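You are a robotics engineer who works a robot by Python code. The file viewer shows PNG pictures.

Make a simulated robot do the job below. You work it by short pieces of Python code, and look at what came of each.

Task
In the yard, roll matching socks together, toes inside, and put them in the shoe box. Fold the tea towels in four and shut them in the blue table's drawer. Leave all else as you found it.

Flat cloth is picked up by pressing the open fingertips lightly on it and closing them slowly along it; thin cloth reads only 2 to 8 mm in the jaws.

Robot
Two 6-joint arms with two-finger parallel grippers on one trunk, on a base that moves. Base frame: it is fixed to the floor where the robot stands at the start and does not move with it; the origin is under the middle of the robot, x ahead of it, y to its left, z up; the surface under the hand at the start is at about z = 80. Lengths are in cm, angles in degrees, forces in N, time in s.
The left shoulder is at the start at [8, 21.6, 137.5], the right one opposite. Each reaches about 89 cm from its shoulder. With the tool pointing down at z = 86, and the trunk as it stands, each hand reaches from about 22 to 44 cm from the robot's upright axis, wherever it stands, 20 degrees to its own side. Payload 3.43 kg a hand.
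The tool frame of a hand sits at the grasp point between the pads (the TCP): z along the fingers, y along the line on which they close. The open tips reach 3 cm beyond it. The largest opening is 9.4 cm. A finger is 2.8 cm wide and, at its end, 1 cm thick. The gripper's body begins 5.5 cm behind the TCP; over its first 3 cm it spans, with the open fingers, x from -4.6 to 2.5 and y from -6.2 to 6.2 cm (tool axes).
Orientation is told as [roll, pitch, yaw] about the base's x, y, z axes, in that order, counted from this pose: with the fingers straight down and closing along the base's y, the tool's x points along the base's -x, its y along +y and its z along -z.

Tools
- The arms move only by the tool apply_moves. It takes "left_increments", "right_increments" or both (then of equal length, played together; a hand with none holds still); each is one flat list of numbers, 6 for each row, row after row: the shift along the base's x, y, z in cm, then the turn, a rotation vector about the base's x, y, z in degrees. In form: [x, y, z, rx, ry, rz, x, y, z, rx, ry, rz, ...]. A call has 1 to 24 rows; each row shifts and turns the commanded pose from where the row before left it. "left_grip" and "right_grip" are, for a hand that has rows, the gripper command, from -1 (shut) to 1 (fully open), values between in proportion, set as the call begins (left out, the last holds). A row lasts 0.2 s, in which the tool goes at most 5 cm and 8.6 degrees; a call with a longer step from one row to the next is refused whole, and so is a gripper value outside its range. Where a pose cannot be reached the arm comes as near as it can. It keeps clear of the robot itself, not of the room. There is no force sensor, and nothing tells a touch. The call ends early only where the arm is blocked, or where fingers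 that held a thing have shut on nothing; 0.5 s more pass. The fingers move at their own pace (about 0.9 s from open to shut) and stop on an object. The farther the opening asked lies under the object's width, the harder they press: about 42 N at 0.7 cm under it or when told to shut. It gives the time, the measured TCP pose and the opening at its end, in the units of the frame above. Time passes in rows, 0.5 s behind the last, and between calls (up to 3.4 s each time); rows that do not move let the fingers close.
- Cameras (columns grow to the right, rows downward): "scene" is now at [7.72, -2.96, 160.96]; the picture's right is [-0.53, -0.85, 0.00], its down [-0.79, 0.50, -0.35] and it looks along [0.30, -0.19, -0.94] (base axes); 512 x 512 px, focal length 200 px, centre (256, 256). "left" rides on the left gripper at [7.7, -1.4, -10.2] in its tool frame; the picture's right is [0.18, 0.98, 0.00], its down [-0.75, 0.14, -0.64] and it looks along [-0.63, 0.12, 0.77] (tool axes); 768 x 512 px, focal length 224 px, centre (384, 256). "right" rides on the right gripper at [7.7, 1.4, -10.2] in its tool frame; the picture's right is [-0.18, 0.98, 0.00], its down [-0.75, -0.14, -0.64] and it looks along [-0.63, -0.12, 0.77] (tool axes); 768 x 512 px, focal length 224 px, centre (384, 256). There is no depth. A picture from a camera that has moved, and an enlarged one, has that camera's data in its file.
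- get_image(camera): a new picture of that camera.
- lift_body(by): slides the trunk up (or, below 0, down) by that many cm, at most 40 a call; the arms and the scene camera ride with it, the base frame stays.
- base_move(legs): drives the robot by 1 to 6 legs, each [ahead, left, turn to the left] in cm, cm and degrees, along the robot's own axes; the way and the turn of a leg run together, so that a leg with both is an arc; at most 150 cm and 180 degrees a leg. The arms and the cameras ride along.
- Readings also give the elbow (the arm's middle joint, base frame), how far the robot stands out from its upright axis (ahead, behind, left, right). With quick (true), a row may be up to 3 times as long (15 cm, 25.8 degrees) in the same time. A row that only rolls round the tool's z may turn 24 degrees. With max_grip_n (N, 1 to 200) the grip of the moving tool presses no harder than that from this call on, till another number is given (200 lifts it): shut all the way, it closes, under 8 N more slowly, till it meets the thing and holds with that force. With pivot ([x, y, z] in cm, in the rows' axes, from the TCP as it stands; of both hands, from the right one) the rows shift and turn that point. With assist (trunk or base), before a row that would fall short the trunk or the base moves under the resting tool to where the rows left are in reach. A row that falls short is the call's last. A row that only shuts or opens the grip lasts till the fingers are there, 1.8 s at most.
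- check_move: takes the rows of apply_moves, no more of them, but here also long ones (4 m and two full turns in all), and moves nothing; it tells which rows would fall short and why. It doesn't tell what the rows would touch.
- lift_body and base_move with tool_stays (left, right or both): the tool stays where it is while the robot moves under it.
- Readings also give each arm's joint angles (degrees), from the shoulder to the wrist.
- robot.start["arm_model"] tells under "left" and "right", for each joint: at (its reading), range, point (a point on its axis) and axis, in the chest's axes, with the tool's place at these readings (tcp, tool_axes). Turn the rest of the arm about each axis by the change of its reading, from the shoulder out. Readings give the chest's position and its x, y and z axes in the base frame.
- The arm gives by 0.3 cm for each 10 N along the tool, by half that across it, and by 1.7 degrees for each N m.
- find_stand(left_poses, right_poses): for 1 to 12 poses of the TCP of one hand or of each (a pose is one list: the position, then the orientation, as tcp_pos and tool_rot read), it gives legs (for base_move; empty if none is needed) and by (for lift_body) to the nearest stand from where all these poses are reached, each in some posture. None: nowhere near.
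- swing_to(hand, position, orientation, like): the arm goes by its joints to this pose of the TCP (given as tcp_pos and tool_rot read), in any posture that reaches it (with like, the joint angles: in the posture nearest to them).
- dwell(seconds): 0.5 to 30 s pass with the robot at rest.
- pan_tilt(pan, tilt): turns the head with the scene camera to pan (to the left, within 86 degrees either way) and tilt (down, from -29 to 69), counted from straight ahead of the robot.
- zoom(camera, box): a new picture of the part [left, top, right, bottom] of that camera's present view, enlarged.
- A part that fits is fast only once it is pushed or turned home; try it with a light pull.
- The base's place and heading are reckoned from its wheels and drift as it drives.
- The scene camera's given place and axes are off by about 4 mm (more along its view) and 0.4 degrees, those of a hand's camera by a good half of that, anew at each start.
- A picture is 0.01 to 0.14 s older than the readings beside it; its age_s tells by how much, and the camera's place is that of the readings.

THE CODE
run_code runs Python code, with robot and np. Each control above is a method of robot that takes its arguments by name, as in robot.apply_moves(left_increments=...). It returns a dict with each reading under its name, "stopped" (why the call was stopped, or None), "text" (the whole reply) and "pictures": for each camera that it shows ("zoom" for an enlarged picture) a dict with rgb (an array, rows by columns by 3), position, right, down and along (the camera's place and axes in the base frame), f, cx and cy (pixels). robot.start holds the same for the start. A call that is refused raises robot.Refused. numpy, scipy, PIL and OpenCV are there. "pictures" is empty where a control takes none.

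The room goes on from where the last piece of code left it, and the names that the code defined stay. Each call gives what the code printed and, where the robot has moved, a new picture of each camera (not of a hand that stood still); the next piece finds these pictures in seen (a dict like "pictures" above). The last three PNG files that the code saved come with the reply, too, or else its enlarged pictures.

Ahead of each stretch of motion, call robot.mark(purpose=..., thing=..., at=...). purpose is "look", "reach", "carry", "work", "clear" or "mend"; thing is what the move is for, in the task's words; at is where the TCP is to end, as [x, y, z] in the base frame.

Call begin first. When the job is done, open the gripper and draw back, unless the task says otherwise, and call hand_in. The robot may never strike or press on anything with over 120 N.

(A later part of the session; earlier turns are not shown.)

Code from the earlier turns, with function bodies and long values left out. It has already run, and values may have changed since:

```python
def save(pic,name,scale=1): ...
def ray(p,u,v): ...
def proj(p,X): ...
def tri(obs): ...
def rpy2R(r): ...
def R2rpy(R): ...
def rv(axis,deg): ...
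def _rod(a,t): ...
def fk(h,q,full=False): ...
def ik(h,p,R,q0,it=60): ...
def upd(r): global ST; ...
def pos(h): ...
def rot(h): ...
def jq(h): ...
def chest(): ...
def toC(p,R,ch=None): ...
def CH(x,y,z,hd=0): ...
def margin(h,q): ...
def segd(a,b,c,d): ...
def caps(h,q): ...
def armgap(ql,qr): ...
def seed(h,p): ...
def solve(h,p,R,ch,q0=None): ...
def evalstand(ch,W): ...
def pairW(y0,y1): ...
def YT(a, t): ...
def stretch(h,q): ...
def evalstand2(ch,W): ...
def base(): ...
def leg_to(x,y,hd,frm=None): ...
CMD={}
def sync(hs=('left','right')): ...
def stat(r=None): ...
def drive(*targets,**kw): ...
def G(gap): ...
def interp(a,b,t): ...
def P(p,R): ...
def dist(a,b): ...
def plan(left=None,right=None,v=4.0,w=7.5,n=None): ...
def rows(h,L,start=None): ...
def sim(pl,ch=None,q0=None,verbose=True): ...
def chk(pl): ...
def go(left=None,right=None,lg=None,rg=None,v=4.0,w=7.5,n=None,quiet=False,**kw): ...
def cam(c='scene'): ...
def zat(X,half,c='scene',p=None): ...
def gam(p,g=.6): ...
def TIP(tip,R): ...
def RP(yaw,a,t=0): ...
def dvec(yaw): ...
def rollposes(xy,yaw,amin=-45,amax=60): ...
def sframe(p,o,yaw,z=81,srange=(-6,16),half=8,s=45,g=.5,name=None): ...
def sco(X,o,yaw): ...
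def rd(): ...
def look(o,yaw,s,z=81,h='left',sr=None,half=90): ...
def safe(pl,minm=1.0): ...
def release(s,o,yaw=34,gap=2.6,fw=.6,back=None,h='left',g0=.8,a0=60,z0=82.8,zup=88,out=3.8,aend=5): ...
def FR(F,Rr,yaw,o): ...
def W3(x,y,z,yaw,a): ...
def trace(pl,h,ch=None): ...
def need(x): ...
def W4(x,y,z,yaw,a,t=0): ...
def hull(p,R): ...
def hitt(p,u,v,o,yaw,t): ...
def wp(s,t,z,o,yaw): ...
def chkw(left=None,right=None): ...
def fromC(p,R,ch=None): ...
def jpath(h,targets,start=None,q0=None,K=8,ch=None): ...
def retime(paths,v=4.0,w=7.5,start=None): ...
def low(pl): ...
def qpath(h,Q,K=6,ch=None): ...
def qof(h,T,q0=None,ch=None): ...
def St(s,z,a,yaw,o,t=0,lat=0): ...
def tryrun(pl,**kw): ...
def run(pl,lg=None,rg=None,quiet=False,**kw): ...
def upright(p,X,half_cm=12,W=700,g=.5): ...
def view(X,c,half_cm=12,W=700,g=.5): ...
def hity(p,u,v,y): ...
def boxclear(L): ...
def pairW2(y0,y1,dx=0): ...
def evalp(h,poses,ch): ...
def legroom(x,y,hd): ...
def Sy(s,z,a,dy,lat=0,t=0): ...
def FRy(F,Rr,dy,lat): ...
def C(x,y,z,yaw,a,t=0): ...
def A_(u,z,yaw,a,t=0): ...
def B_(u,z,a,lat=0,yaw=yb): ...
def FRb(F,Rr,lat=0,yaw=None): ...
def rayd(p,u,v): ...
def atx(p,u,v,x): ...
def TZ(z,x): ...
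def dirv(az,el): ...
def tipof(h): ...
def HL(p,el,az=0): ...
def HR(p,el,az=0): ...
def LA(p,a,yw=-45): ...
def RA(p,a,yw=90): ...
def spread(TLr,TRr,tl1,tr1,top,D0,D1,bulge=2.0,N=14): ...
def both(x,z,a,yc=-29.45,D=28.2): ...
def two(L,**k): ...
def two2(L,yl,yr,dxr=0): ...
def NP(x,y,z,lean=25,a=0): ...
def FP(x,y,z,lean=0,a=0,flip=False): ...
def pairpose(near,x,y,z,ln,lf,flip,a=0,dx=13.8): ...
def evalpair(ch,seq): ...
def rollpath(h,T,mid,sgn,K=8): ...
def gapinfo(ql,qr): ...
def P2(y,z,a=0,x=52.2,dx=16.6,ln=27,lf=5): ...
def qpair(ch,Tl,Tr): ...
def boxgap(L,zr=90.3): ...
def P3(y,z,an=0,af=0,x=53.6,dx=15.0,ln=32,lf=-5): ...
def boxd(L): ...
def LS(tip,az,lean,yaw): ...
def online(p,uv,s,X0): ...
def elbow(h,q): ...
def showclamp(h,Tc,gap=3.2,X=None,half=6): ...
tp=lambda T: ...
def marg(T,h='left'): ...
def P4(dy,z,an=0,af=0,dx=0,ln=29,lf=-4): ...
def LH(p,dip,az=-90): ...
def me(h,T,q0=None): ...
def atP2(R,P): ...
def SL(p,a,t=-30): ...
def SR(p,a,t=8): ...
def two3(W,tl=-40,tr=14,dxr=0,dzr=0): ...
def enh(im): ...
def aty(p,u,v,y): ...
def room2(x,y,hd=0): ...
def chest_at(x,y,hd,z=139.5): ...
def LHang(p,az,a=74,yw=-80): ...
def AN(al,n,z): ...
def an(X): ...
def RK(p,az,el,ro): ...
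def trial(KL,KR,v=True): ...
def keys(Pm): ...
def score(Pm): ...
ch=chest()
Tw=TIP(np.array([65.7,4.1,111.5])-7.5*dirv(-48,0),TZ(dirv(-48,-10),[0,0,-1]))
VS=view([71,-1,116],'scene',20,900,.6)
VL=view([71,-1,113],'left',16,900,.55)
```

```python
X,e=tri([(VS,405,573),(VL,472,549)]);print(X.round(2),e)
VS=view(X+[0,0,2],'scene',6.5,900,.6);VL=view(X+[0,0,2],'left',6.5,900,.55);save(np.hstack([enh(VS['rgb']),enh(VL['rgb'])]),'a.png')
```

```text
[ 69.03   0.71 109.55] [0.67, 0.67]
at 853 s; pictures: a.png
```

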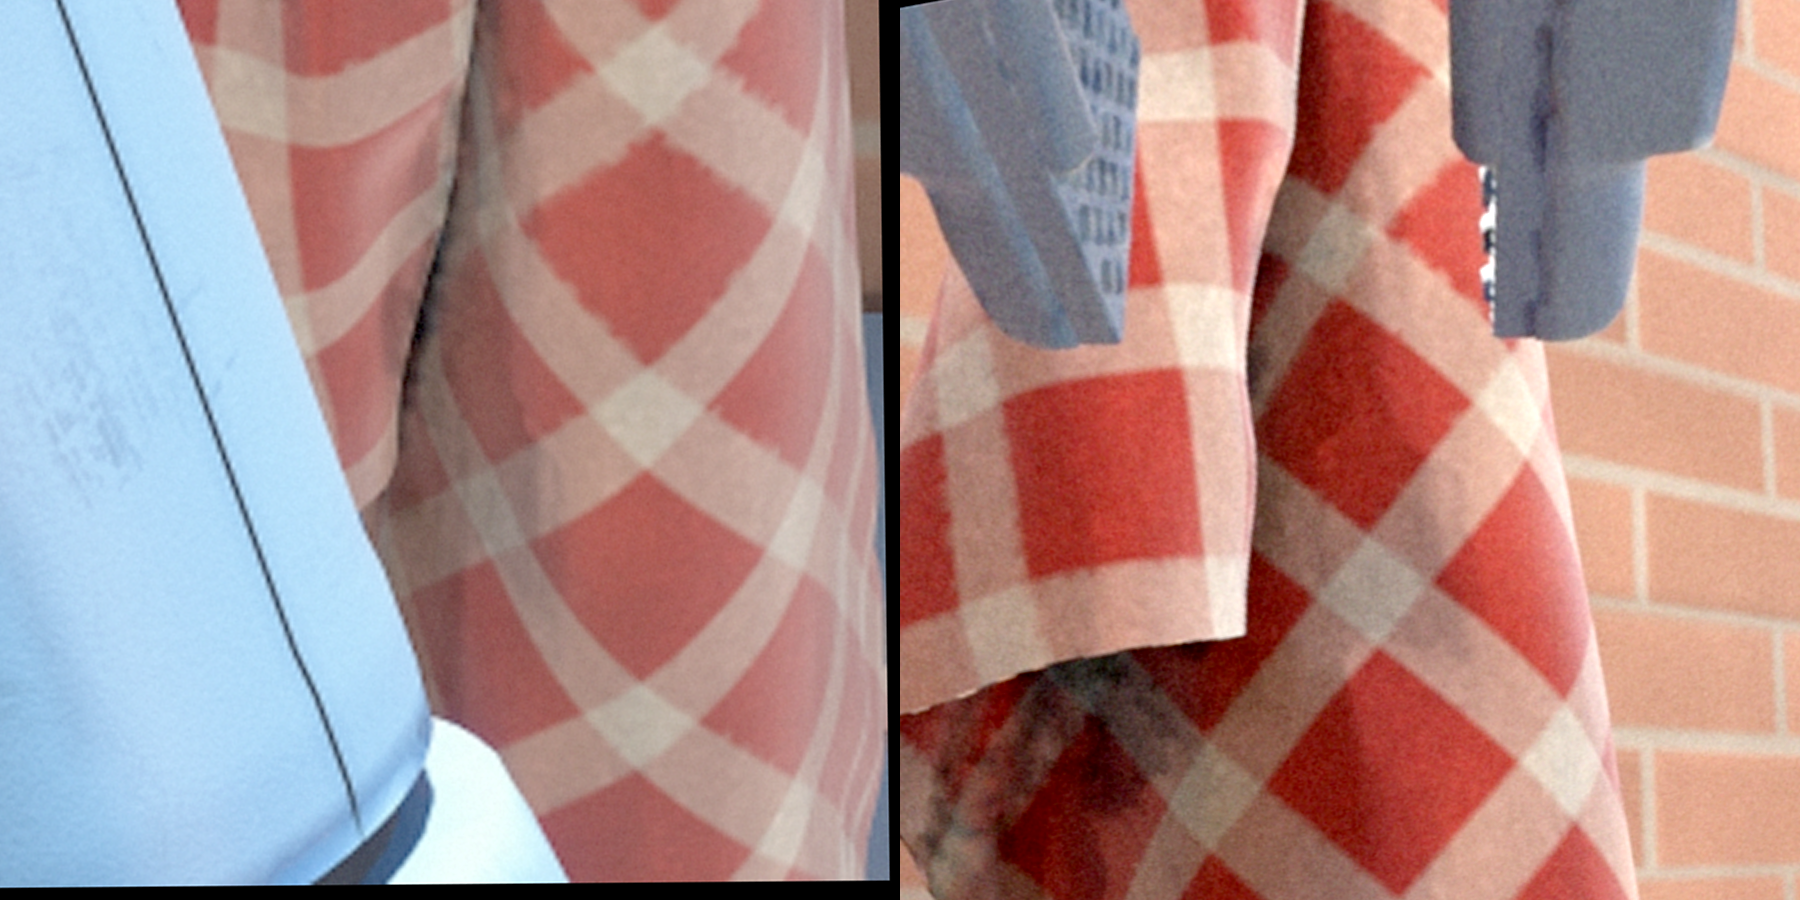

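```python
res=[]
for x in(58,63):
  for y in(-2,4):
    for azr in(-35,-18,0):
      for el in(-15,-32):
          TR_=RK([x,y,118],azr,el,250);qr,e=ik('right',*toC(*TR_,ch),jq('right'),80)
          if e>.1 or margin('right',qr).min()<3: print('no',x,y,azr,el,qr.round());continue
          g=99
          for back,azl in((-3,-20),(7,-20)):
              ql,e=ik('left',*toC(*TIP(np.array([x,y,90])-back*dirv(azl,0),TZ(dirv(azl,-25),[0,0,-1])),ch),np.array([-20,-8,125,20,-45,-20.]),80)
              if e>.1 or margin('left',ql).min()<3: g=-99;break
              g=min(g,armgap(ql,qr))
          res.append((round(g,1),x,y,azr,el,qr.round(),ql.round()))
res.sort(key=lambda t:-t[0])
for r_ in res: print(r_)
```

```text
(np.float64(14.5), 63, 4, 0, -32, array([ -38.,   22.,  120.,  -32.,  -91., -138.]), array([-21., -15., 105.,  -1., -25.,   2.]))
(np.float64(14.4), 58, 4, 0, -32, array([ -43.,   18.,  128.,  -36.,  -95., -137.]), array([-25., -22., 111., -12., -24.,  13.]))
(np.float64(12.9), 63, -2, 0, -32, array([ -31.,   18.,  127.,  -26.,  -91., -143.]), array([-32., -11., 102., -24., -28.,  26.]))
(np.float64(12.8), 58, -2, 0, -15, array([ -38.,    2.,  135.,  -39.,  -71., -133.]), array([-38., -17., 107., -34., -30.,  38.]))
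(np.float64(12.8), 58, 4, 0, -15, array([ -46.,    8.,  127.,  -47.,  -73., -128.]), array([-25., -22., 111., -12., -24.,  13.]))
(np.float64(12.8), 63, -2, 0, -15, array([ -33.,    8.,  127.,  -35.,  -67., -135.]), array([-32., -11., 102., -24., -28.,  26.]))
(np.float64(12.8), 63, 4, 0, -15, array([ -41.,   13.,  121.,  -42.,  -69., -129.]), array([-21., -15., 105.,  -1., -25.,   2.]))
(np.float64(12.4), 58, -2, 0, -32, array([ -35.,   14.,  135.,  -29.,  -95., -143.]), array([-38., -17., 107., -34., -30.,  38.]))
(np.float64(12.0), 63, 4, -18, -32, array([ -44.,   28.,  110.,  -49.,  -97., -124.]), array([-21., -15., 105.,  -1., -25.,   2.]))
(np.float64(11.7), 58, 4, -18, -32, array([ -49.,   24.,  118.,  -53., -102., -124.]), array([-25., -22., 111., -12., -24.,  13.]))
(np.float64(10.6), 63, 4, -35, -32, array([ -46.,   35.,   97.,  -60., -105., -111.]), array([-21., -15., 105.,  -1., -25.,   2.]))
(np.float64(10.3), 63, -2, -18, -32, array([ -38.,   23.,  119.,  -45.,  -97., -129.]), array([-32., -11., 102., -24., -28.,  26.]))
(np.float64(10.0), 58, 4, -18, -15, array([ -52.,   16.,  116.,  -66.,  -86., -115.]), array([-25., -22., 111., -12., -24.,  13.]))
(np.float64(10.0), 63, 4, -18, -15, array([ -47.,   20.,  109.,  -62.,  -81., -115.]), array([-21., -15., 105.,  -1., -25.,   2.]))
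(np.float64(9.8), 58, 4, -35, -32, array([ -50.,   31.,  105.,  -64., -109., -113.]), array([-25., -22., 111., -12., -24.,  13.]))
(np.float64(9.5), 58, -2, -18, -32, array([ -42.,   19.,  126.,  -49., -101., -130.]), array([-38., -17., 107., -34., -30.,  38.]))
(np.float64(9.4), 63, -2, -18, -15, array([ -41.,   15.,  118.,  -57.,  -79., -120.]), array([-32., -11., 102., -24., -28.,  26.]))
(np.float64(9.1), 58, -2, -18, -15, array([ -46.,   10.,  125.,  -61.,  -83., -120.]), array([-38., -17., 107., -34., -30.,  38.]))
(np.float64(8.2), 63, -2, -35, -32, array([ -41.,   30.,  107.,  -58., -104., -117.]), array([-32., -11., 102., -24., -28.,  26.]))
(np.float64(8.1), 63, 4, -35, -15, array([ -49.,   29.,   94.,  -74.,  -93., -104.]), array([-21., -15., 105.,  -1., -25.,   2.]))
(np.float64(7.7), 58, 4, -35, -15, array([ -54.,   25.,  102.,  -77.,  -98., -106.]), array([-25., -22., 111., -12., -24.,  13.]))
(np.float64(7.1), 63, -2, -35, -15, array([ -44.,   23.,  105.,  -72.,  -91., -109.]), array([-32., -11., 102., -24., -28.,  26.]))
(np.float64(6.9), 58, -2, -35, -32, array([ -45.,   25.,  115.,  -62., -108., -119.]), array([-38., -17., 107., -34., -30.,  38.]))
(np.float64(6.4), 58, -2, -35, -15, array([ -49.,   18.,  112.,  -75.,  -95., -111.]), array([-38., -17., 107., -34., -30.,  38.]))
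at 853 s; pictures: none, as the robot has not moved
```

```python
KR=[RK([87,-1,137],-32,-18,255),RK([83,0,130.5],-29,-22,253),RK([73,2,121.5],-25,-28,251),RK([62,4,118],-22,-32,250)]
Tw=TIP([51,11,94],TZ(dirv(-24,-18),[0,0,-1]))
KL=[interp(CMD['left'],Tw,t) for t in(.45,.65,.9,1)]
pl=retime(plan(KL,KR,v=1,w=2),v=2.8,w=7);sim(pl);r=chk(pl)
if 'every row' in r['text']:
    robot.mark(purpose='mend',thing='red tea towel',at=[float(x) for x in KR[-1][0]])
    run(pl)
```

```text
sim rows 17 {'left': 'err 0.0 margin 26 step 3 q [ -8 -27 116  41 -23 -44]', 'right': 'err 0.0 margin 15 step 9 q [ -45   29  109  -53 -100 -121]'} armgap 13.1
check: every row is in reach
t=856.7 base [3.87, 1.08, -0.2] chestz 139.5
 l [48.37, 11.93, 94.87] [0.4, -72.1, -24.6] gap 2.84 q [-9, -27, 116, 41, -22, -44]
 r [59.54, 4.95, 119.61] [-28.4, 52.8, 123.4] gap 0.18 q [-46, 29, 109, -53, -100, -121]
at 857 s; pictures: scene, right, left
```

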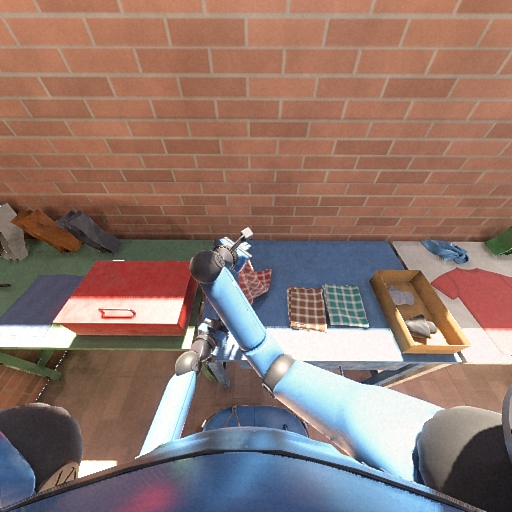

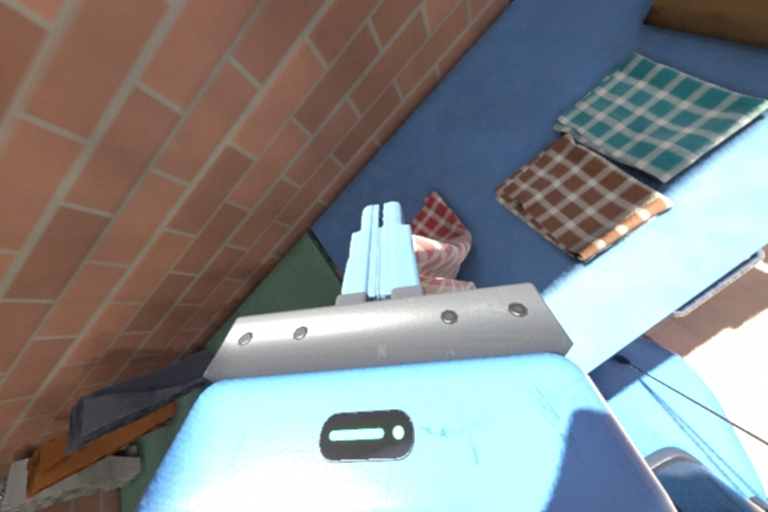

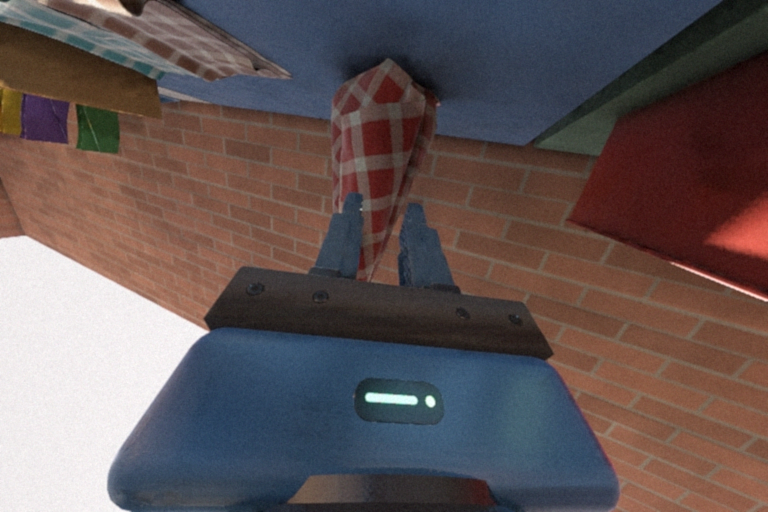

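```python
VS=view([70,4,95],'scene',24,900,.6);VL=view([67,4,93],'left',14,900,.55);save(np.hstack([VS['rgb'],VL['rgb']]),'a.png')
```

```text
at 861 s; pictures: a.png
```

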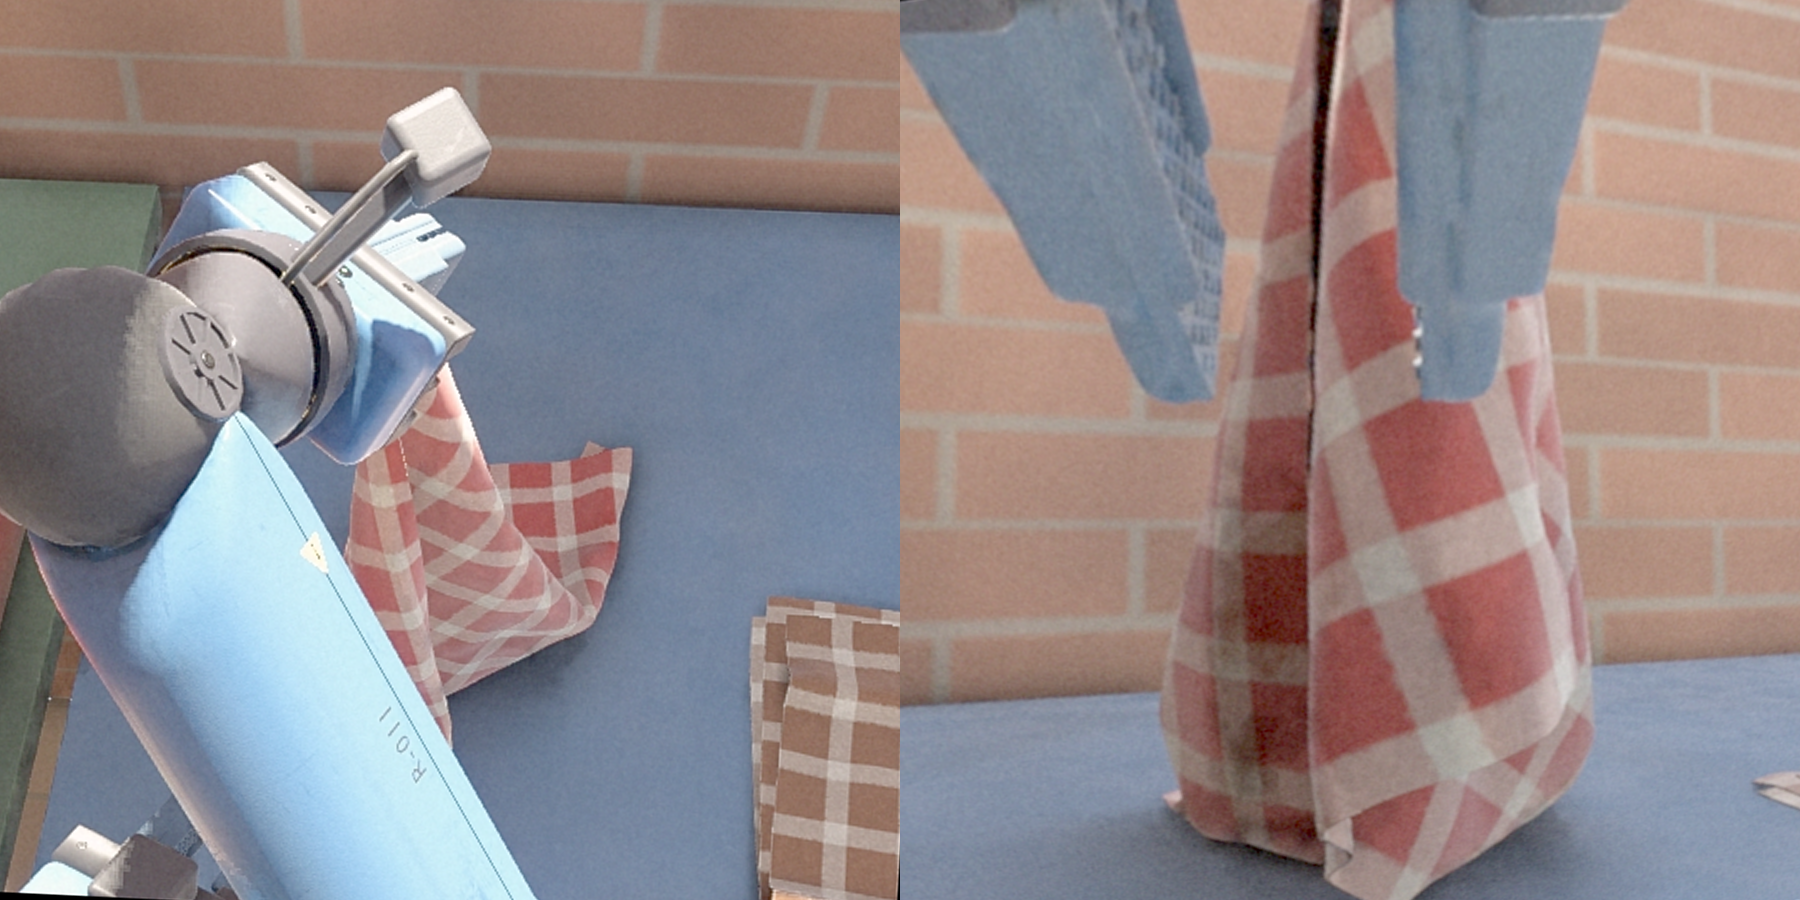

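```python
VS=view([60,2,92],'scene',11,900,.6);VL=view([61,2,89],'left',8,900,.55);save(np.hstack([enh(VS['rgb']),enh(VL['rgb'])]),'a.png')
VR=view([64,2,90],'right',14,900,.6);save(enh(VR['rgb']),'b.png')
```

```text
at 865 s; pictures: a.png, b.png
```

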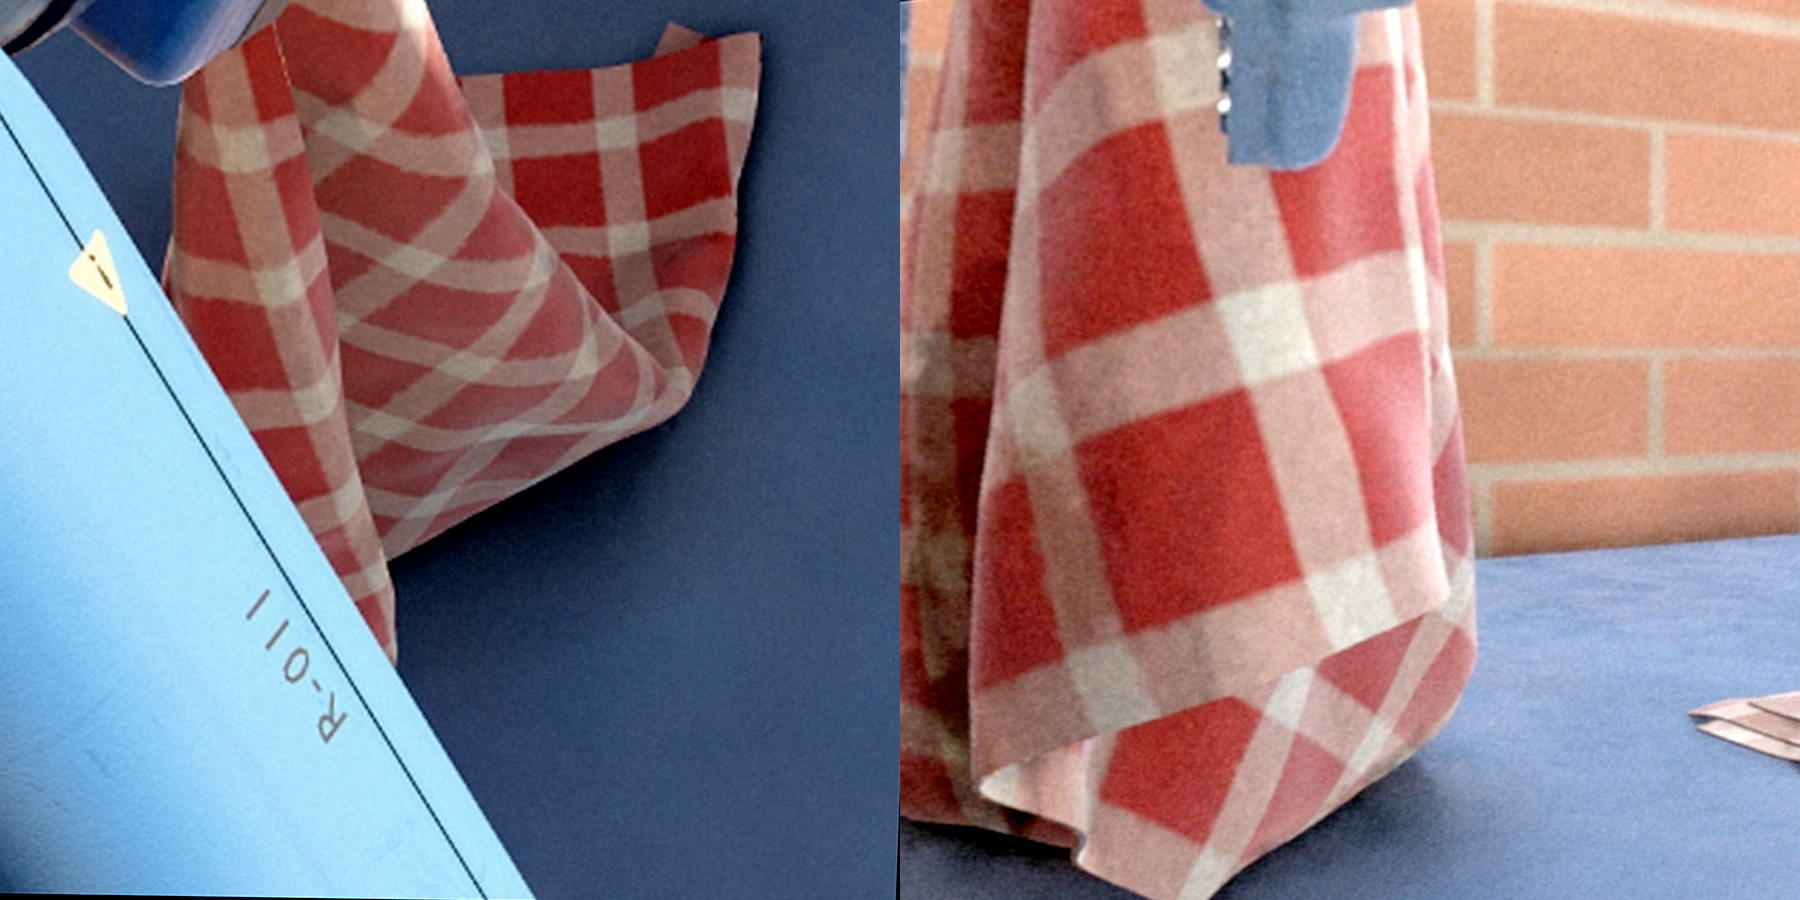

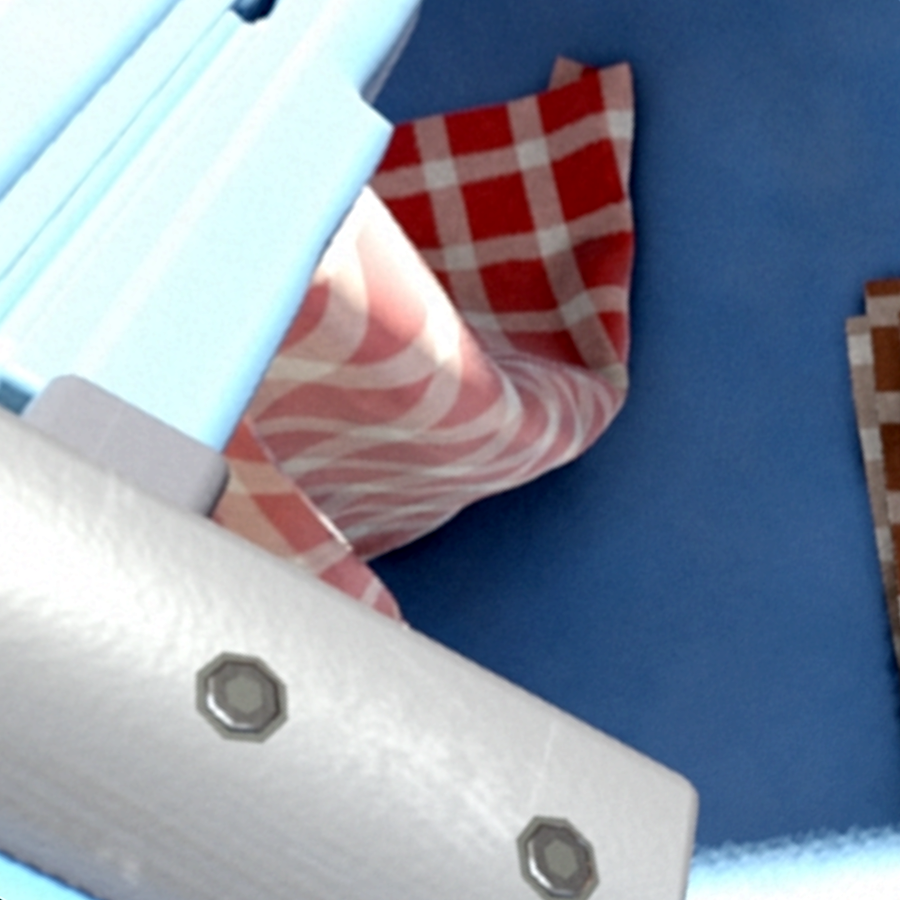

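```python
for k,(a,b) in {'cornerR':((392,585),(548,600)),'s1':((340,505),(505,290)),'x':((318,400),(330,55)),'y':((345,505),(365,330)),'e1':((385,570),(520,285)),'e2':((360,495),(495,35))}.items():
    X_,e=tri([(VS,*a),(VL,*b)]);print(k,X_.round(2),e)
# the corner is 31.5 of hem from the right grip
d=ray(VL,548,600);o=np.array(VL['position'])
for s in(19,20,21,22,23): X_=o+d*s;print(s,X_.round(1),round(np.linalg.norm(X_-tipof('right')),1),np.round(proj(VS,X_)),np.round(proj(VR,X_)))
```

```text
cornerR [58.26  2.74 87.06] [0.93, 0.93]
s1 [57.79  3.86 91.97] [0.94, 0.94]
x [59.29  5.1  95.35] [0.01, 0.01]
y [58.99  4.61 91.05] [0.06, 0.06]
e1 [56.66  3.4  91.75] [0.13, 0.13]
e2 [56.61  3.9  95.35] [0.16, 0.16]
19 [52.6  5.4 87.7] 31.8 [307. 799.] [384. 840.]
20 [53.4  4.8 87.5] 31.6 [330. 771.] [399. 810.]
21 [54.3  4.3 87.4] 31.6 [353. 744.] [413. 780.]
22 [55.1  3.8 87.2] 31.5 [376. 717.] [428. 751.]
23 [55.9  3.2 87.1] 31.5 [399. 691.] [442. 723.]
at 865 s; pictures: none, as the robot has not moved
```

```python
for a in((280,285),(315,400),(345,505),(372,588)):
    for b in((535,565),(512,290),(495,35)):
        X_,e=tri([(VS,*a),(VL,*b)])
        if e[0]<.5: print(a,b,X_.round(1),e,round(np.linalg.norm(X_-tipof('right')),1))
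o=np.array(VL['position']);print(o)
# distances from the plaid period seen by the left camera
for p,q in(((512,290),(495,35)),((365,330),(290,70)),((450,600),(365,330)),((210,680),(135,410))):
    ang=np.arccos(ray(VL,*p)@ray(VL,*q));print(p,round(3.95/ang,1),(o+ray(VL,*p)*3.95/ang).round(1))
```

```text
(345, 505) (495, 35) [56.3  4.2 95.3] [0.24, 0.24] 23.4
(372, 588) (512, 290) [56.3  3.7 91.6] [0.09, 0.09] 27.0
[36.85 15.6  90.6 ]
(512, 290) 25.0 [58.1  2.5 91.7]
(365, 330) 23.6 [58.   5.2 91. ]
(450, 600) 21.9 [55.7  5.  87.3]
(210, 680) 22.5 [57.5  7.9 86.1]
at 865 s; pictures: none, as the robot has not moved
```

```python
res=[]
for bx,by in((0,0),(-10,0),(-10,-10),(0,-10),(-18,0)):
  c2=(ch[0]+[bx,by,0],ch[1])
  for azr in(-22,-45,-60):
    for elr in(-32,-10):
      qr,e=ik('right',*toC(*RK([62,4,118],azr,elr,250),c2),jq('right'),80)
      if e>.1 or margin('right',qr).min()<3: continue
      for azl in(30,45,60,75):
        for el in(-8,-22):
          g=99
          for back in(-2,4):
              ql,e=ik('left',*toC(*TIP(np.array([56,3.2,88.6])-back*dirv(azl,0),TZ(dirv(azl,el),[0,0,-1])),c2),np.array([-55,5,90,-80,-80,70.]),80)
              if e>.1 or margin('left',ql).min()<3: g=-99;break
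              g=min(g,armgap(ql,qr))
          if g>2: res.append((azl-azr,round(g,1),bx,by,azr,elr,azl,el,qr.round(),ql.round()))
res.sort(key=lambda t:(-t[6],-t[1]))
for r_ in res[:40]: print(r_)
```

```text
(105, np.float64(4.6), 0, -10, -45, -32, 60, -22, array([ -54.,   50.,   67.,  -64., -111.,  -90.]), array([ -46.,   16.,   65.,  -65., -101.,  104.]))
(105, np.float64(3.9), -10, -10, -45, -32, 60, -22, array([-47.,  67.,  34., -59., -97., -78.]), array([-38.,  34.,  37., -67., -90., 111.]))
(105, np.float64(3.0), 0, -10, -45, -10, 60, -22, array([ -57.,   47.,   58.,  -83., -104.,  -83.]), array([ -46.,   16.,   65.,  -65., -101.,  104.]))
(90, np.float64(10.2), -10, -10, -45, -32, 45, -22, array([-47.,  67.,  34., -59., -97., -78.]), array([-38.,  17.,  63., -69., -80.,  96.]))
(90, np.float64(8.7), 0, -10, -45, -32, 45, -8, array([ -54.,   50.,   67.,  -64., -111.,  -90.]), array([-50.,   7.,  67., -81., -92., 106.]))
(90, np.float64(8.3), 0, -10, -45, -32, 45, -22, array([ -54.,   50.,   67.,  -64., -111.,  -90.]), array([-47.,   4.,  81., -68., -90.,  95.]))
(90, np.float64(8.2), -10, -10, -45, -32, 45, -8, array([-47.,  67.,  34., -59., -97., -78.]), array([-40.,  22.,  46., -84., -82., 112.]))
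(90, np.float64(7.0), 0, -10, -45, -10, 45, -8, array([ -57.,   47.,   58.,  -83., -104.,  -83.]), array([-50.,   7.,  67., -81., -92., 106.]))
(90, np.float64(6.5), 0, -10, -45, -10, 45, -22, array([ -57.,   47.,   58.,  -83., -104.,  -83.]), array([-47.,   4.,  81., -68., -90.,  95.]))
(67, np.float64(5.6), -10, -10, -22, -32, 45, -22, array([ -45.,   48.,   72.,  -51.,  -89., -107.]), array([-38.,  17.,  63., -69., -80.,  96.]))
(67, np.float64(5.4), 0, -10, -22, -32, 45, -8, array([ -53.,   38.,   91.,  -56.,  -99., -111.]), array([-50.,   7.,  67., -81., -92., 106.]))
(67, np.float64(4.4), -10, -10, -22, -32, 45, -8, array([ -45.,   48.,   72.,  -51.,  -89., -107.]), array([-40.,  22.,  46., -84., -82., 112.]))
(105, np.float64(4.3), -10, 0, -60, -32, 45, -22, array([ -40.,   61.,   46.,  -61., -107.,  -79.]), array([-47.,  34.,  37., -69., -84., 109.]))
(67, np.float64(3.9), 0, -10, -22, -10, 45, -8, array([ -57.,   31.,   87.,  -76.,  -85., -100.]), array([-50.,   7.,  67., -81., -92., 106.]))
(105, np.float64(3.8), -10, 0, -60, -10, 45, -22, array([ -43.,   62.,   27.,  -80., -102.,  -67.]), array([-47.,  34.,  37., -69., -84., 109.]))
(67, np.float64(3.5), 0, -10, -22, -32, 45, -22, array([ -53.,   38.,   91.,  -56.,  -99., -111.]), array([-47.,   4.,  81., -68., -90.,  95.]))
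(67, np.float64(3.3), -10, -10, -22, -10, 45, -22, array([-48.,  41.,  69., -73., -75., -94.]), array([-38.,  17.,  63., -69., -80.,  96.]))
(67, np.float64(2.7), -10, -10, -22, -10, 45, -8, array([-48.,  41.,  69., -73., -75., -94.]), array([-40.,  22.,  46., -84., -82., 112.]))
(67, np.float64(2.5), 0, -10, -22, -10, 45, -22, array([ -57.,   31.,   87.,  -76.,  -85., -100.]), array([-47.,   4.,  81., -68., -90.,  95.]))
(105, np.float64(2.0), 0, 0, -60, -10, 45, -22, array([ -49.,   43.,   66.,  -86., -111.,  -86.]), array([-56.,  19.,  62., -66., -96., 103.]))
(75, np.float64(13.5), -10, -10, -45, -32, 30, -22, array([-47.,  67.,  34., -59., -97., -78.]), array([-35.,   6.,  79., -68., -65.,  85.]))
(75, np.float64(12.8), -10, -10, -45, -32, 30, -8, array([-47.,  67.,  34., -59., -97., -78.]), array([-38.,   8.,  66., -88., -66., 104.]))
(75, np.float64(12.5), 0, -10, -45, -32, 30, -8, array([ -54.,   50.,   67.,  -64., -111.,  -90.]), array([-49.,  -4.,  81., -85., -77., 103.]))
(90, np.float64(11.3), -10, 0, -60, -32, 30, -22, array([ -40.,   61.,   46.,  -61., -107.,  -79.]), array([-46.,  18.,  63., -70., -74.,  93.]))
(75, np.float64(10.9), 0, -10, -45, -10, 30, -8, array([ -57.,   47.,   58.,  -83., -104.,  -83.]), array([-49.,  -4.,  81., -85., -77., 103.]))
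(90, np.float64(10.4), -10, 0, -60, -10, 30, -22, array([ -43.,   62.,   27.,  -80., -102.,  -67.]), array([-46.,  18.,  63., -70., -74.,  93.]))
(52, np.float64(10.3), -10, -10, -22, -32, 30, -8, array([ -45.,   48.,   72.,  -51.,  -89., -107.]), array([-38.,   8.,  66., -88., -66., 104.]))
(75, np.float64(9.8), 0, -10, -45, -32, 30, -22, array([ -54.,   50.,   67.,  -64., -111.,  -90.]), array([-46.,  -6.,  93., -68., -76.,  88.]))
(90, np.float64(8.8), -10, 0, -60, -32, 30, -8, array([ -40.,   61.,   46.,  -61., -107.,  -79.]), array([-48.,  22.,  46., -87., -76., 111.]))
(52, np.float64(8.6), -10, -10, -22, -32, 30, -22, array([ -45.,   48.,   72.,  -51.,  -89., -107.]), array([-35.,   6.,  79., -68., -65.,  85.]))
(52, np.float64(8.4), 0, -10, -22, -32, 30, -8, array([ -53.,   38.,   91.,  -56.,  -99., -111.]), array([-49.,  -4.,  81., -85., -77., 103.]))
(52, np.float64(8.1), -10, -10, -22, -10, 30, -8, array([-48.,  41.,  69., -73., -75., -94.]), array([-38.,   8.,  66., -88., -66., 104.]))
(75, np.float64(8.1), 0, -10, -45, -10, 30, -22, array([ -57.,   47.,   58.,  -83., -104.,  -83.]), array([-46.,  -6.,  93., -68., -76.,  88.]))
(90, np.float64(8.0), -10, 0, -60, -10, 30, -8, array([ -43.,   62.,   27.,  -80., -102.,  -67.]), array([-48.,  22.,  46., -87., -76., 111.]))
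(52, np.float64(6.7), 0, -10, -22, -10, 30, -8, array([ -57.,   31.,   87.,  -76.,  -85., -100.]), array([-49.,  -4.,  81., -85., -77., 103.]))
(90, np.float64(6.6), 0, 0, -60, -10, 30, -8, array([ -49.,   43.,   66.,  -86., -111.,  -86.]), array([-59.,   9.,  64., -83., -87., 106.]))
(52, np.float64(6.4), -10, -10, -22, -10, 30, -22, array([-48.,  41.,  69., -73., -75., -94.]), array([-35.,   6.,  79., -68., -65.,  85.]))
(75, np.float64(5.8), -10, 0, -45, -32, 30, -22, array([ -40.,   50.,   68.,  -59., -101.,  -96.]), array([-46.,  18.,  63., -70., -74.,  93.]))
(75, np.float64(5.4), 0, 0, -45, -32, 30, -8, array([ -47.,   38.,   90.,  -65., -111., -104.]), array([-59.,   9.,  64., -83., -87., 106.]))
(75, np.float64(5.2), -10, 0, -45, -32, 30, -8, array([ -40.,   50.,   68.,  -59., -101.,  -96.]), array([-48.,  22.,  46., -87., -76., 111.]))
at 865 s; pictures: none, as the robot has not moved
```

```python
KR=[RK([62,9,118.3],-37,-26,250),RK([62,14,119],-50,-18,250)]
Tw=TIP([49.5,10,91],TZ(dirv(38,-18),[0,0,-1]))
KL=[TIP([48.5,10.5,92.5],TZ(dirv(5,-20),[0,0,-1])),Tw]
pl=retime(plan(KL,KR,v=1,w=2),v=2,w=6.5);sim(pl);r=chk(pl)
```

```text
sim rows 10 {'left': 'err 0.0 margin 24 step 44 q [-53  -3  91 -72 -91  92]', 'right': 'err 0.0 margin 6 step 8 q [ -55   53   54  -76 -109  -82]'} armgap 4.4
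check: right hand would fall short: row 9, 10 (row 9: the arm would meet the robot's body; short by 0.4 cm and 1.0 degrees; no clear posture reaches the last pose from here; it does with the base 0.0 cm ahead and 10.0 to the left; it does with the tool turned by [-1.0, -7.0, 13.0] degrees about the base axes; with assist the robot looks for a place from which the rows are in reach)
at 865 s; pictures: scene
```

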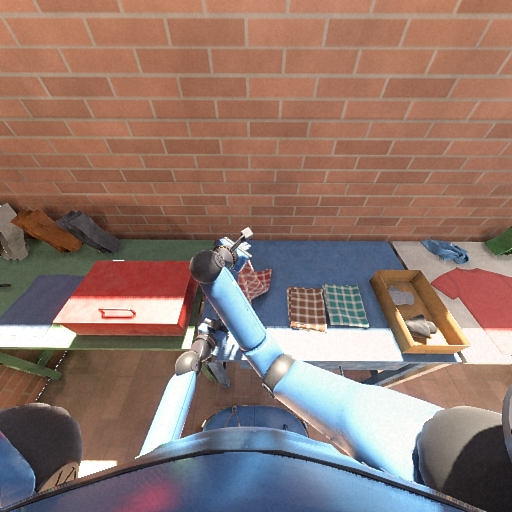

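```python
KR=[RK([62.5,8,118.3],-35,-27,250),RK([63.5,13,119],-46,-22,250)]
Tw=TIP([51,9,91],TZ(dirv(38,-18),[0,0,-1]))
KL=[TIP([49,10.5,92],TZ(dirv(0,-36),[0,0,-1])),Tw]
pl=retime(plan(KL,KR,v=1,w=2),v=2,w=6.5);sim(pl);r=chk(pl);print(low(pl))
if 'every row' in r['text']:
    robot.mark(purpose='reach',thing='red tea towel',at=[float(x) for x in Tw[0]])
    run(pl,lg=3.4)
```

```text
sim rows 12 {'left': 'err 0.0 margin 25 step 31 q [-52  -1  88 -72 -90  92]', 'right': 'err 0.0 margin 8 step 5 q [ -54   50   62  -73 -107  -88]'} armgap 1.1
check: every row is in reach
{'left': (np.float64(85.4), np.float64(91.0)), 'right': (np.float64(116.2), np.float64(118.1))}
t=867.9 base [3.88, 1.08, -0.2] chestz 139.5
 l [48.78, 7.04, 91.94] [-0.3, -71.8, 38.3] gap 3.43 q [-52, -1, 88, -72, -90, 92]
 r [61.56, 14.96, 120.15] [-39.8, 60.3, 89.8] gap 0.18 q [-54, 50, 62, -72, -107, -88]
at 868 s; pictures: scene, right, left
```

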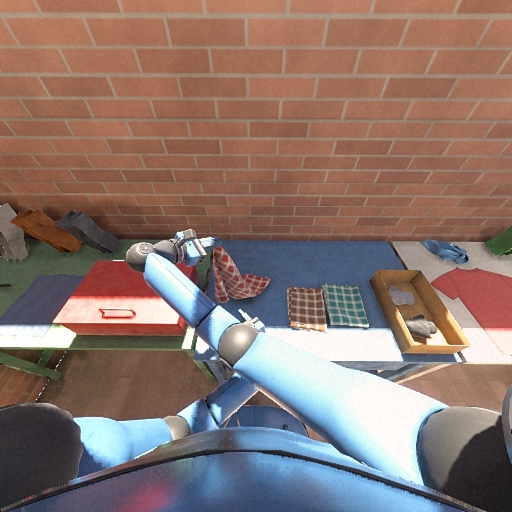

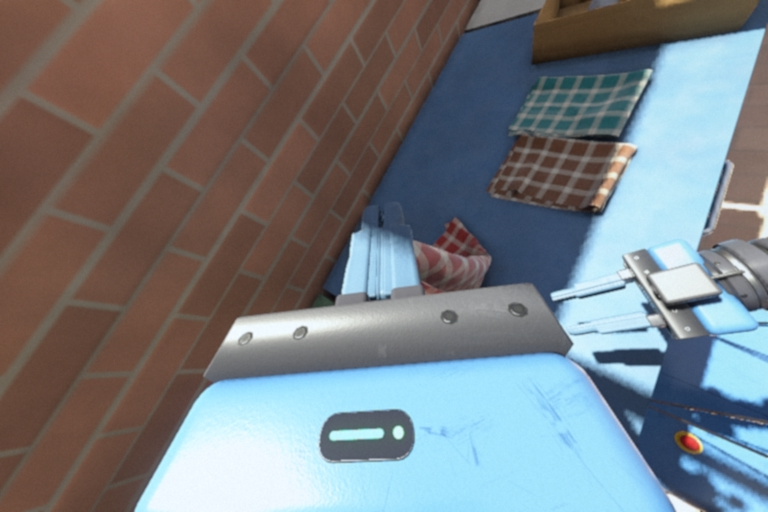

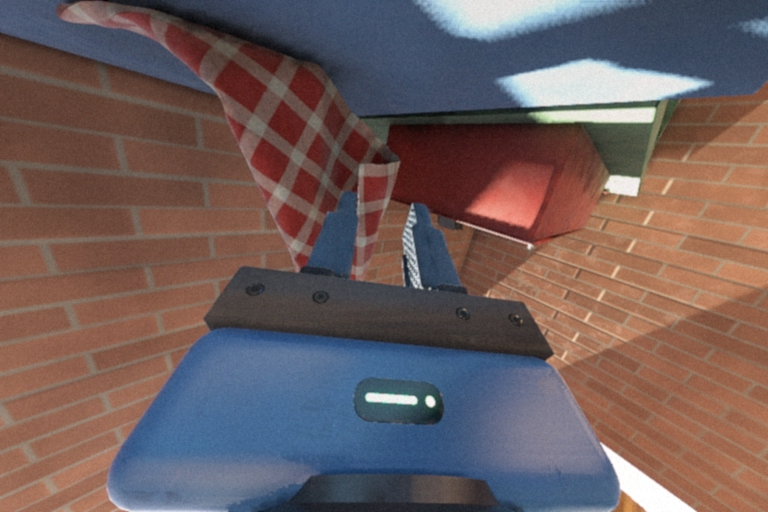

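```python
VS=view([60,12,92],'scene',14,900,.6);VL=view([59,13,90],'left',8,900,.55);save(np.hstack([enh(VS['rgb']),enh(VL['rgb'])]),'a.png')
```

```text
at 872 s; pictures: a.png
```

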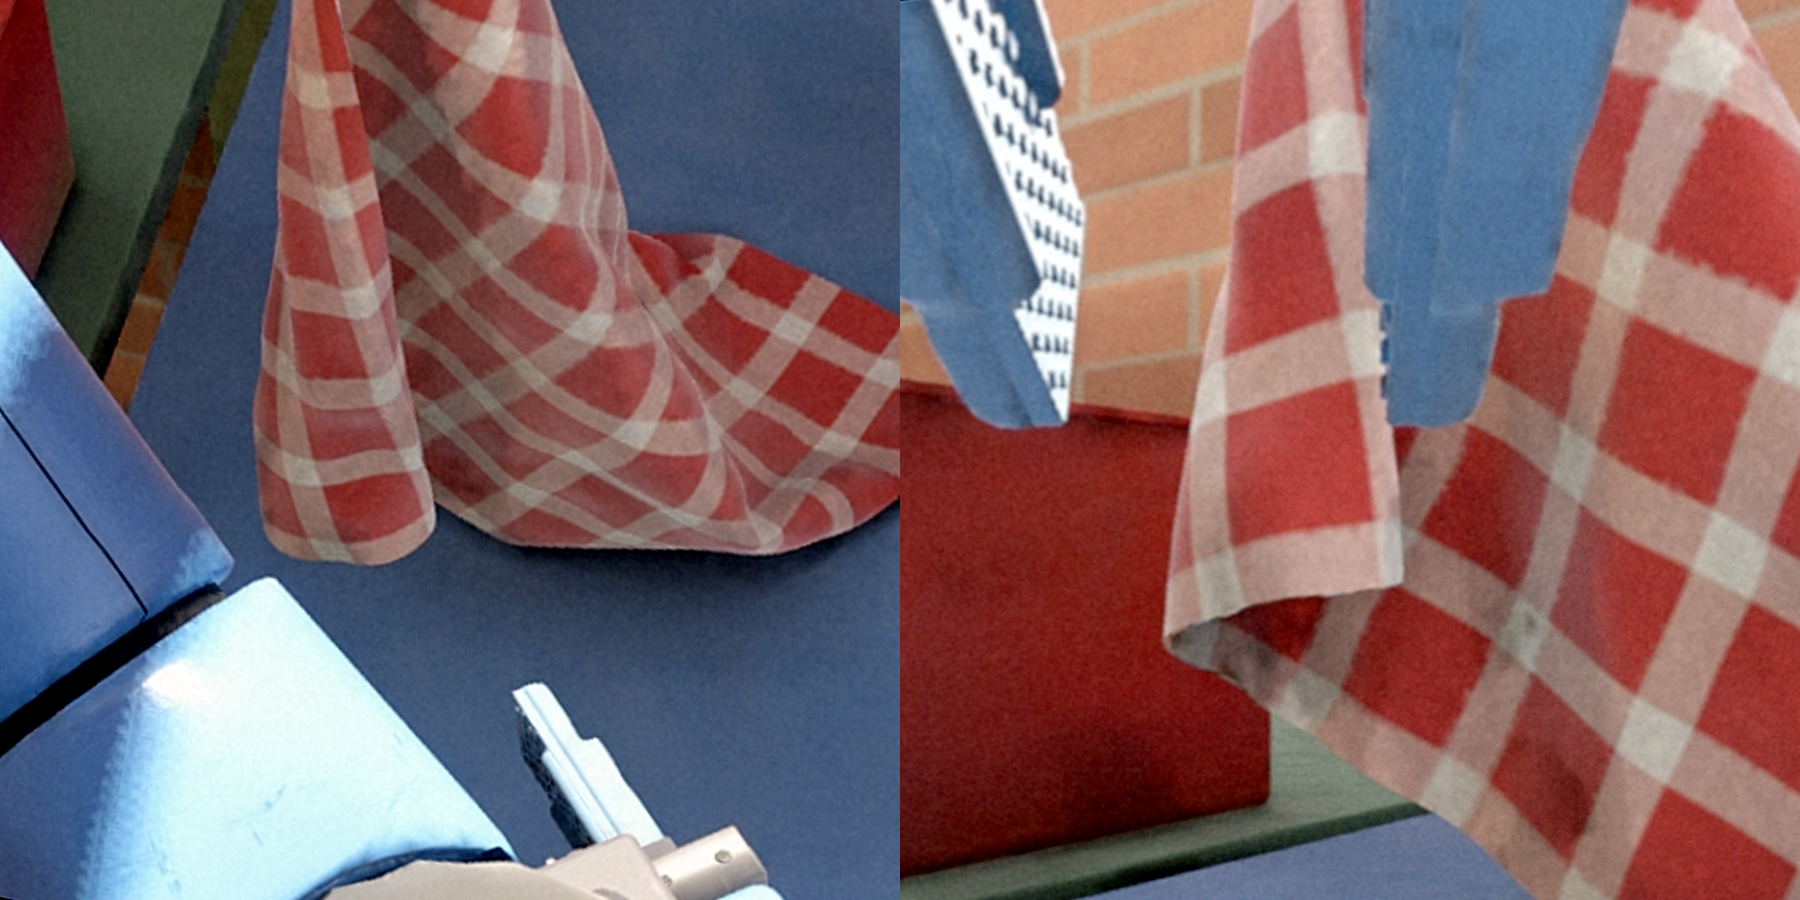

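```python
for k,(a,b) in {'b2':((333,560),(322,614)),'c1':((427,520),(490,560)),'x11':((412,460),(462,345)),'x21':((297,472),(310,395)),'x12':((385,388),(435,143)),'x22':((292,392),(338,190)),
 'bodyA':((527,497),(632,625)),'bodyB':((575,462),(755,735)),'bodyC':((573,462),(672,465)),'bodyD':((527,497),(752,738)),'bodyE':((425,415),(510,545))}.items():
    X_,e=tri([(VS,*a),(VL,*b)]);print(k,X_.round(2),e)
VS2=view([58.5,13,90],'scene',5,900,.6);VR2=view([59,12,90],'right',10,900,.6);save(np.hstack([enh(VS2['rgb']),enh(VR2['rgb'])]),'a.png')
```

```text
b2 [58.12 15.37 87.06] [0.1, 0.1]
c1 [59.67 12.65 88.05] [0.03, 0.03]
x11 [59.41 13.06 91.95] [0.01, 0.01]
x21 [58.74 16.45 91.2 ] [0.2, 0.2]
x12 [59.39 13.77 95.84] [0.09, 0.09]
x22 [59.16 16.37 95.3 ] [0.36, 0.36]
bodyA [61.56 10.25 87.  ] [0.5, 0.5]
bodyB [64.58  9.27 84.86] [0.56, 0.56]
bodyC [61.37  9.03 89.84] [0.75, 0.75]
bodyD [63.41  9.78 84.73] [0.36, 0.36]
bodyE [62.96 13.96 88.5 ] [0.44, 0.44]
at 876 s; pictures: a.png
```

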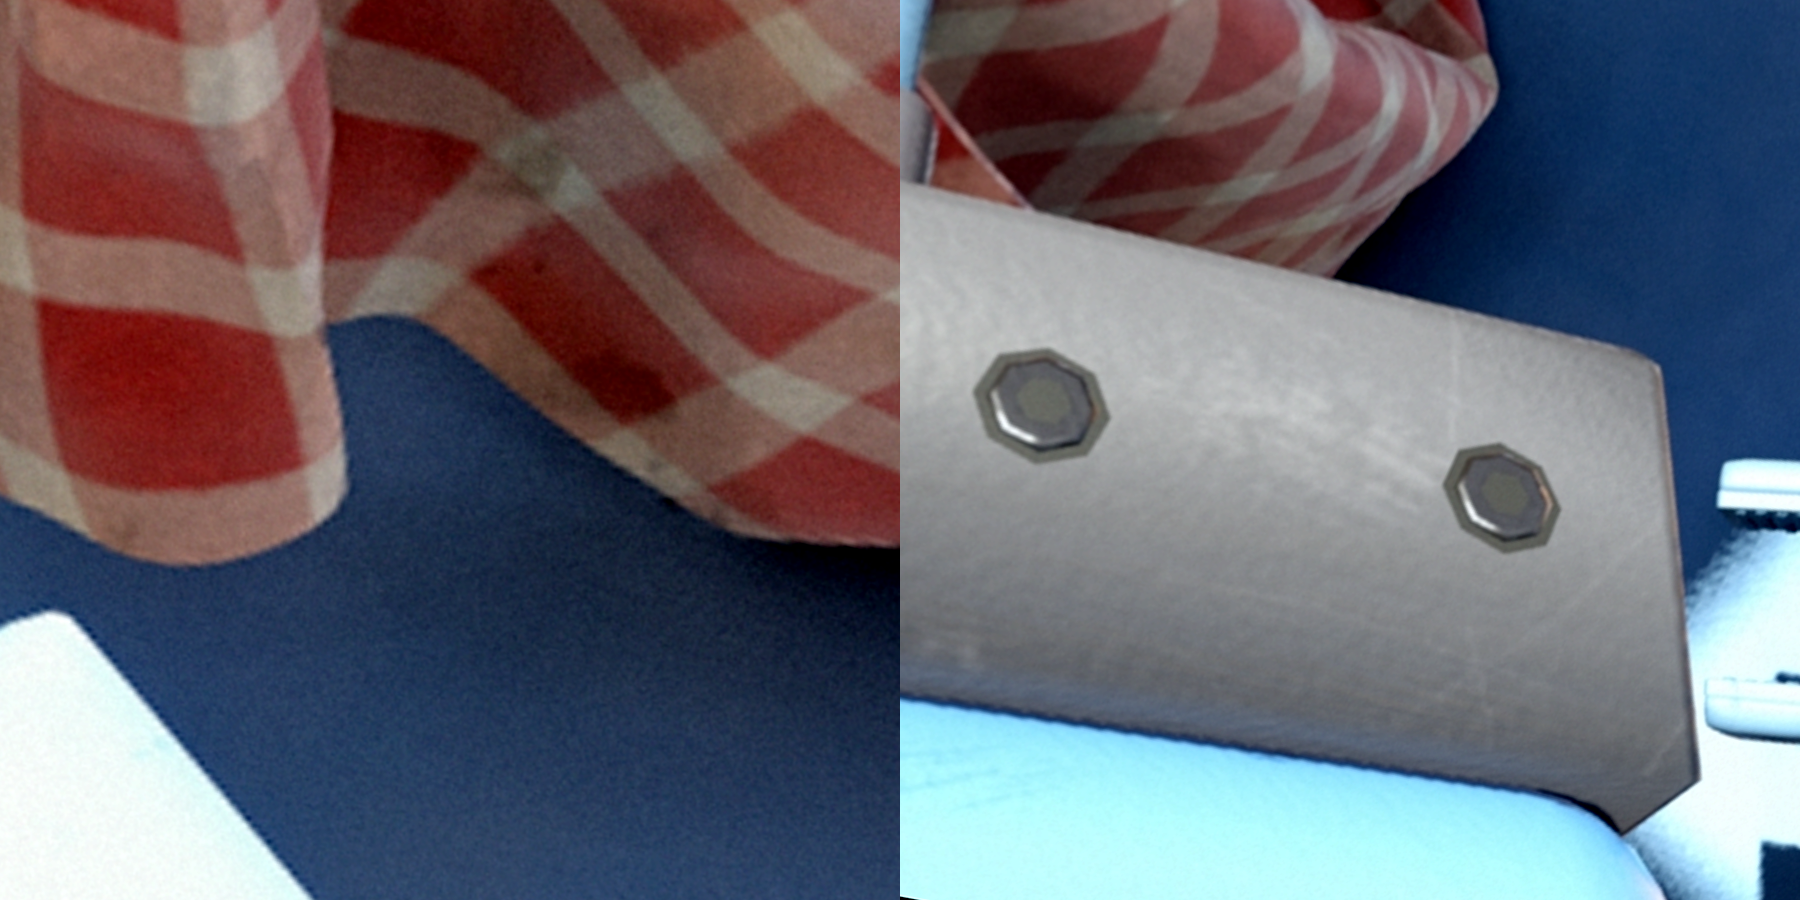

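```python
u_=np.array([.819,-.574,0]);a_=np.array([.574,.819,0])
def UA(u,a,z): return u*u_+a*a_+np.array([0,0,z])
zd=dirv(54,-15);Rc=TZ(zd,[0,0,-1]);tc=UA(40.55,47.0,88.7);Tc=TIP(tc,Rc);Tp=TIP(tc-4.5*zd,Rc);print(tc)
pl=plan([Tp,Tc],v=2,w=7);sim(pl);r=chk(pl);print(low(pl))
VS,VL=showclamp('left',Tc,4.9,X=[59.5,14,89],half=6)
```

```text
[60.18845 15.2173  88.7    ]
sim rows 7 {'left': 'err 0.0 margin 22 step 7 q [-37  15  61 -75 -87 103]'} armgap 5.0
check: every row is in reach
{'left': (np.float64(82.3), np.float64(88.7))}
at 876 s; pictures: scene, a.png
```

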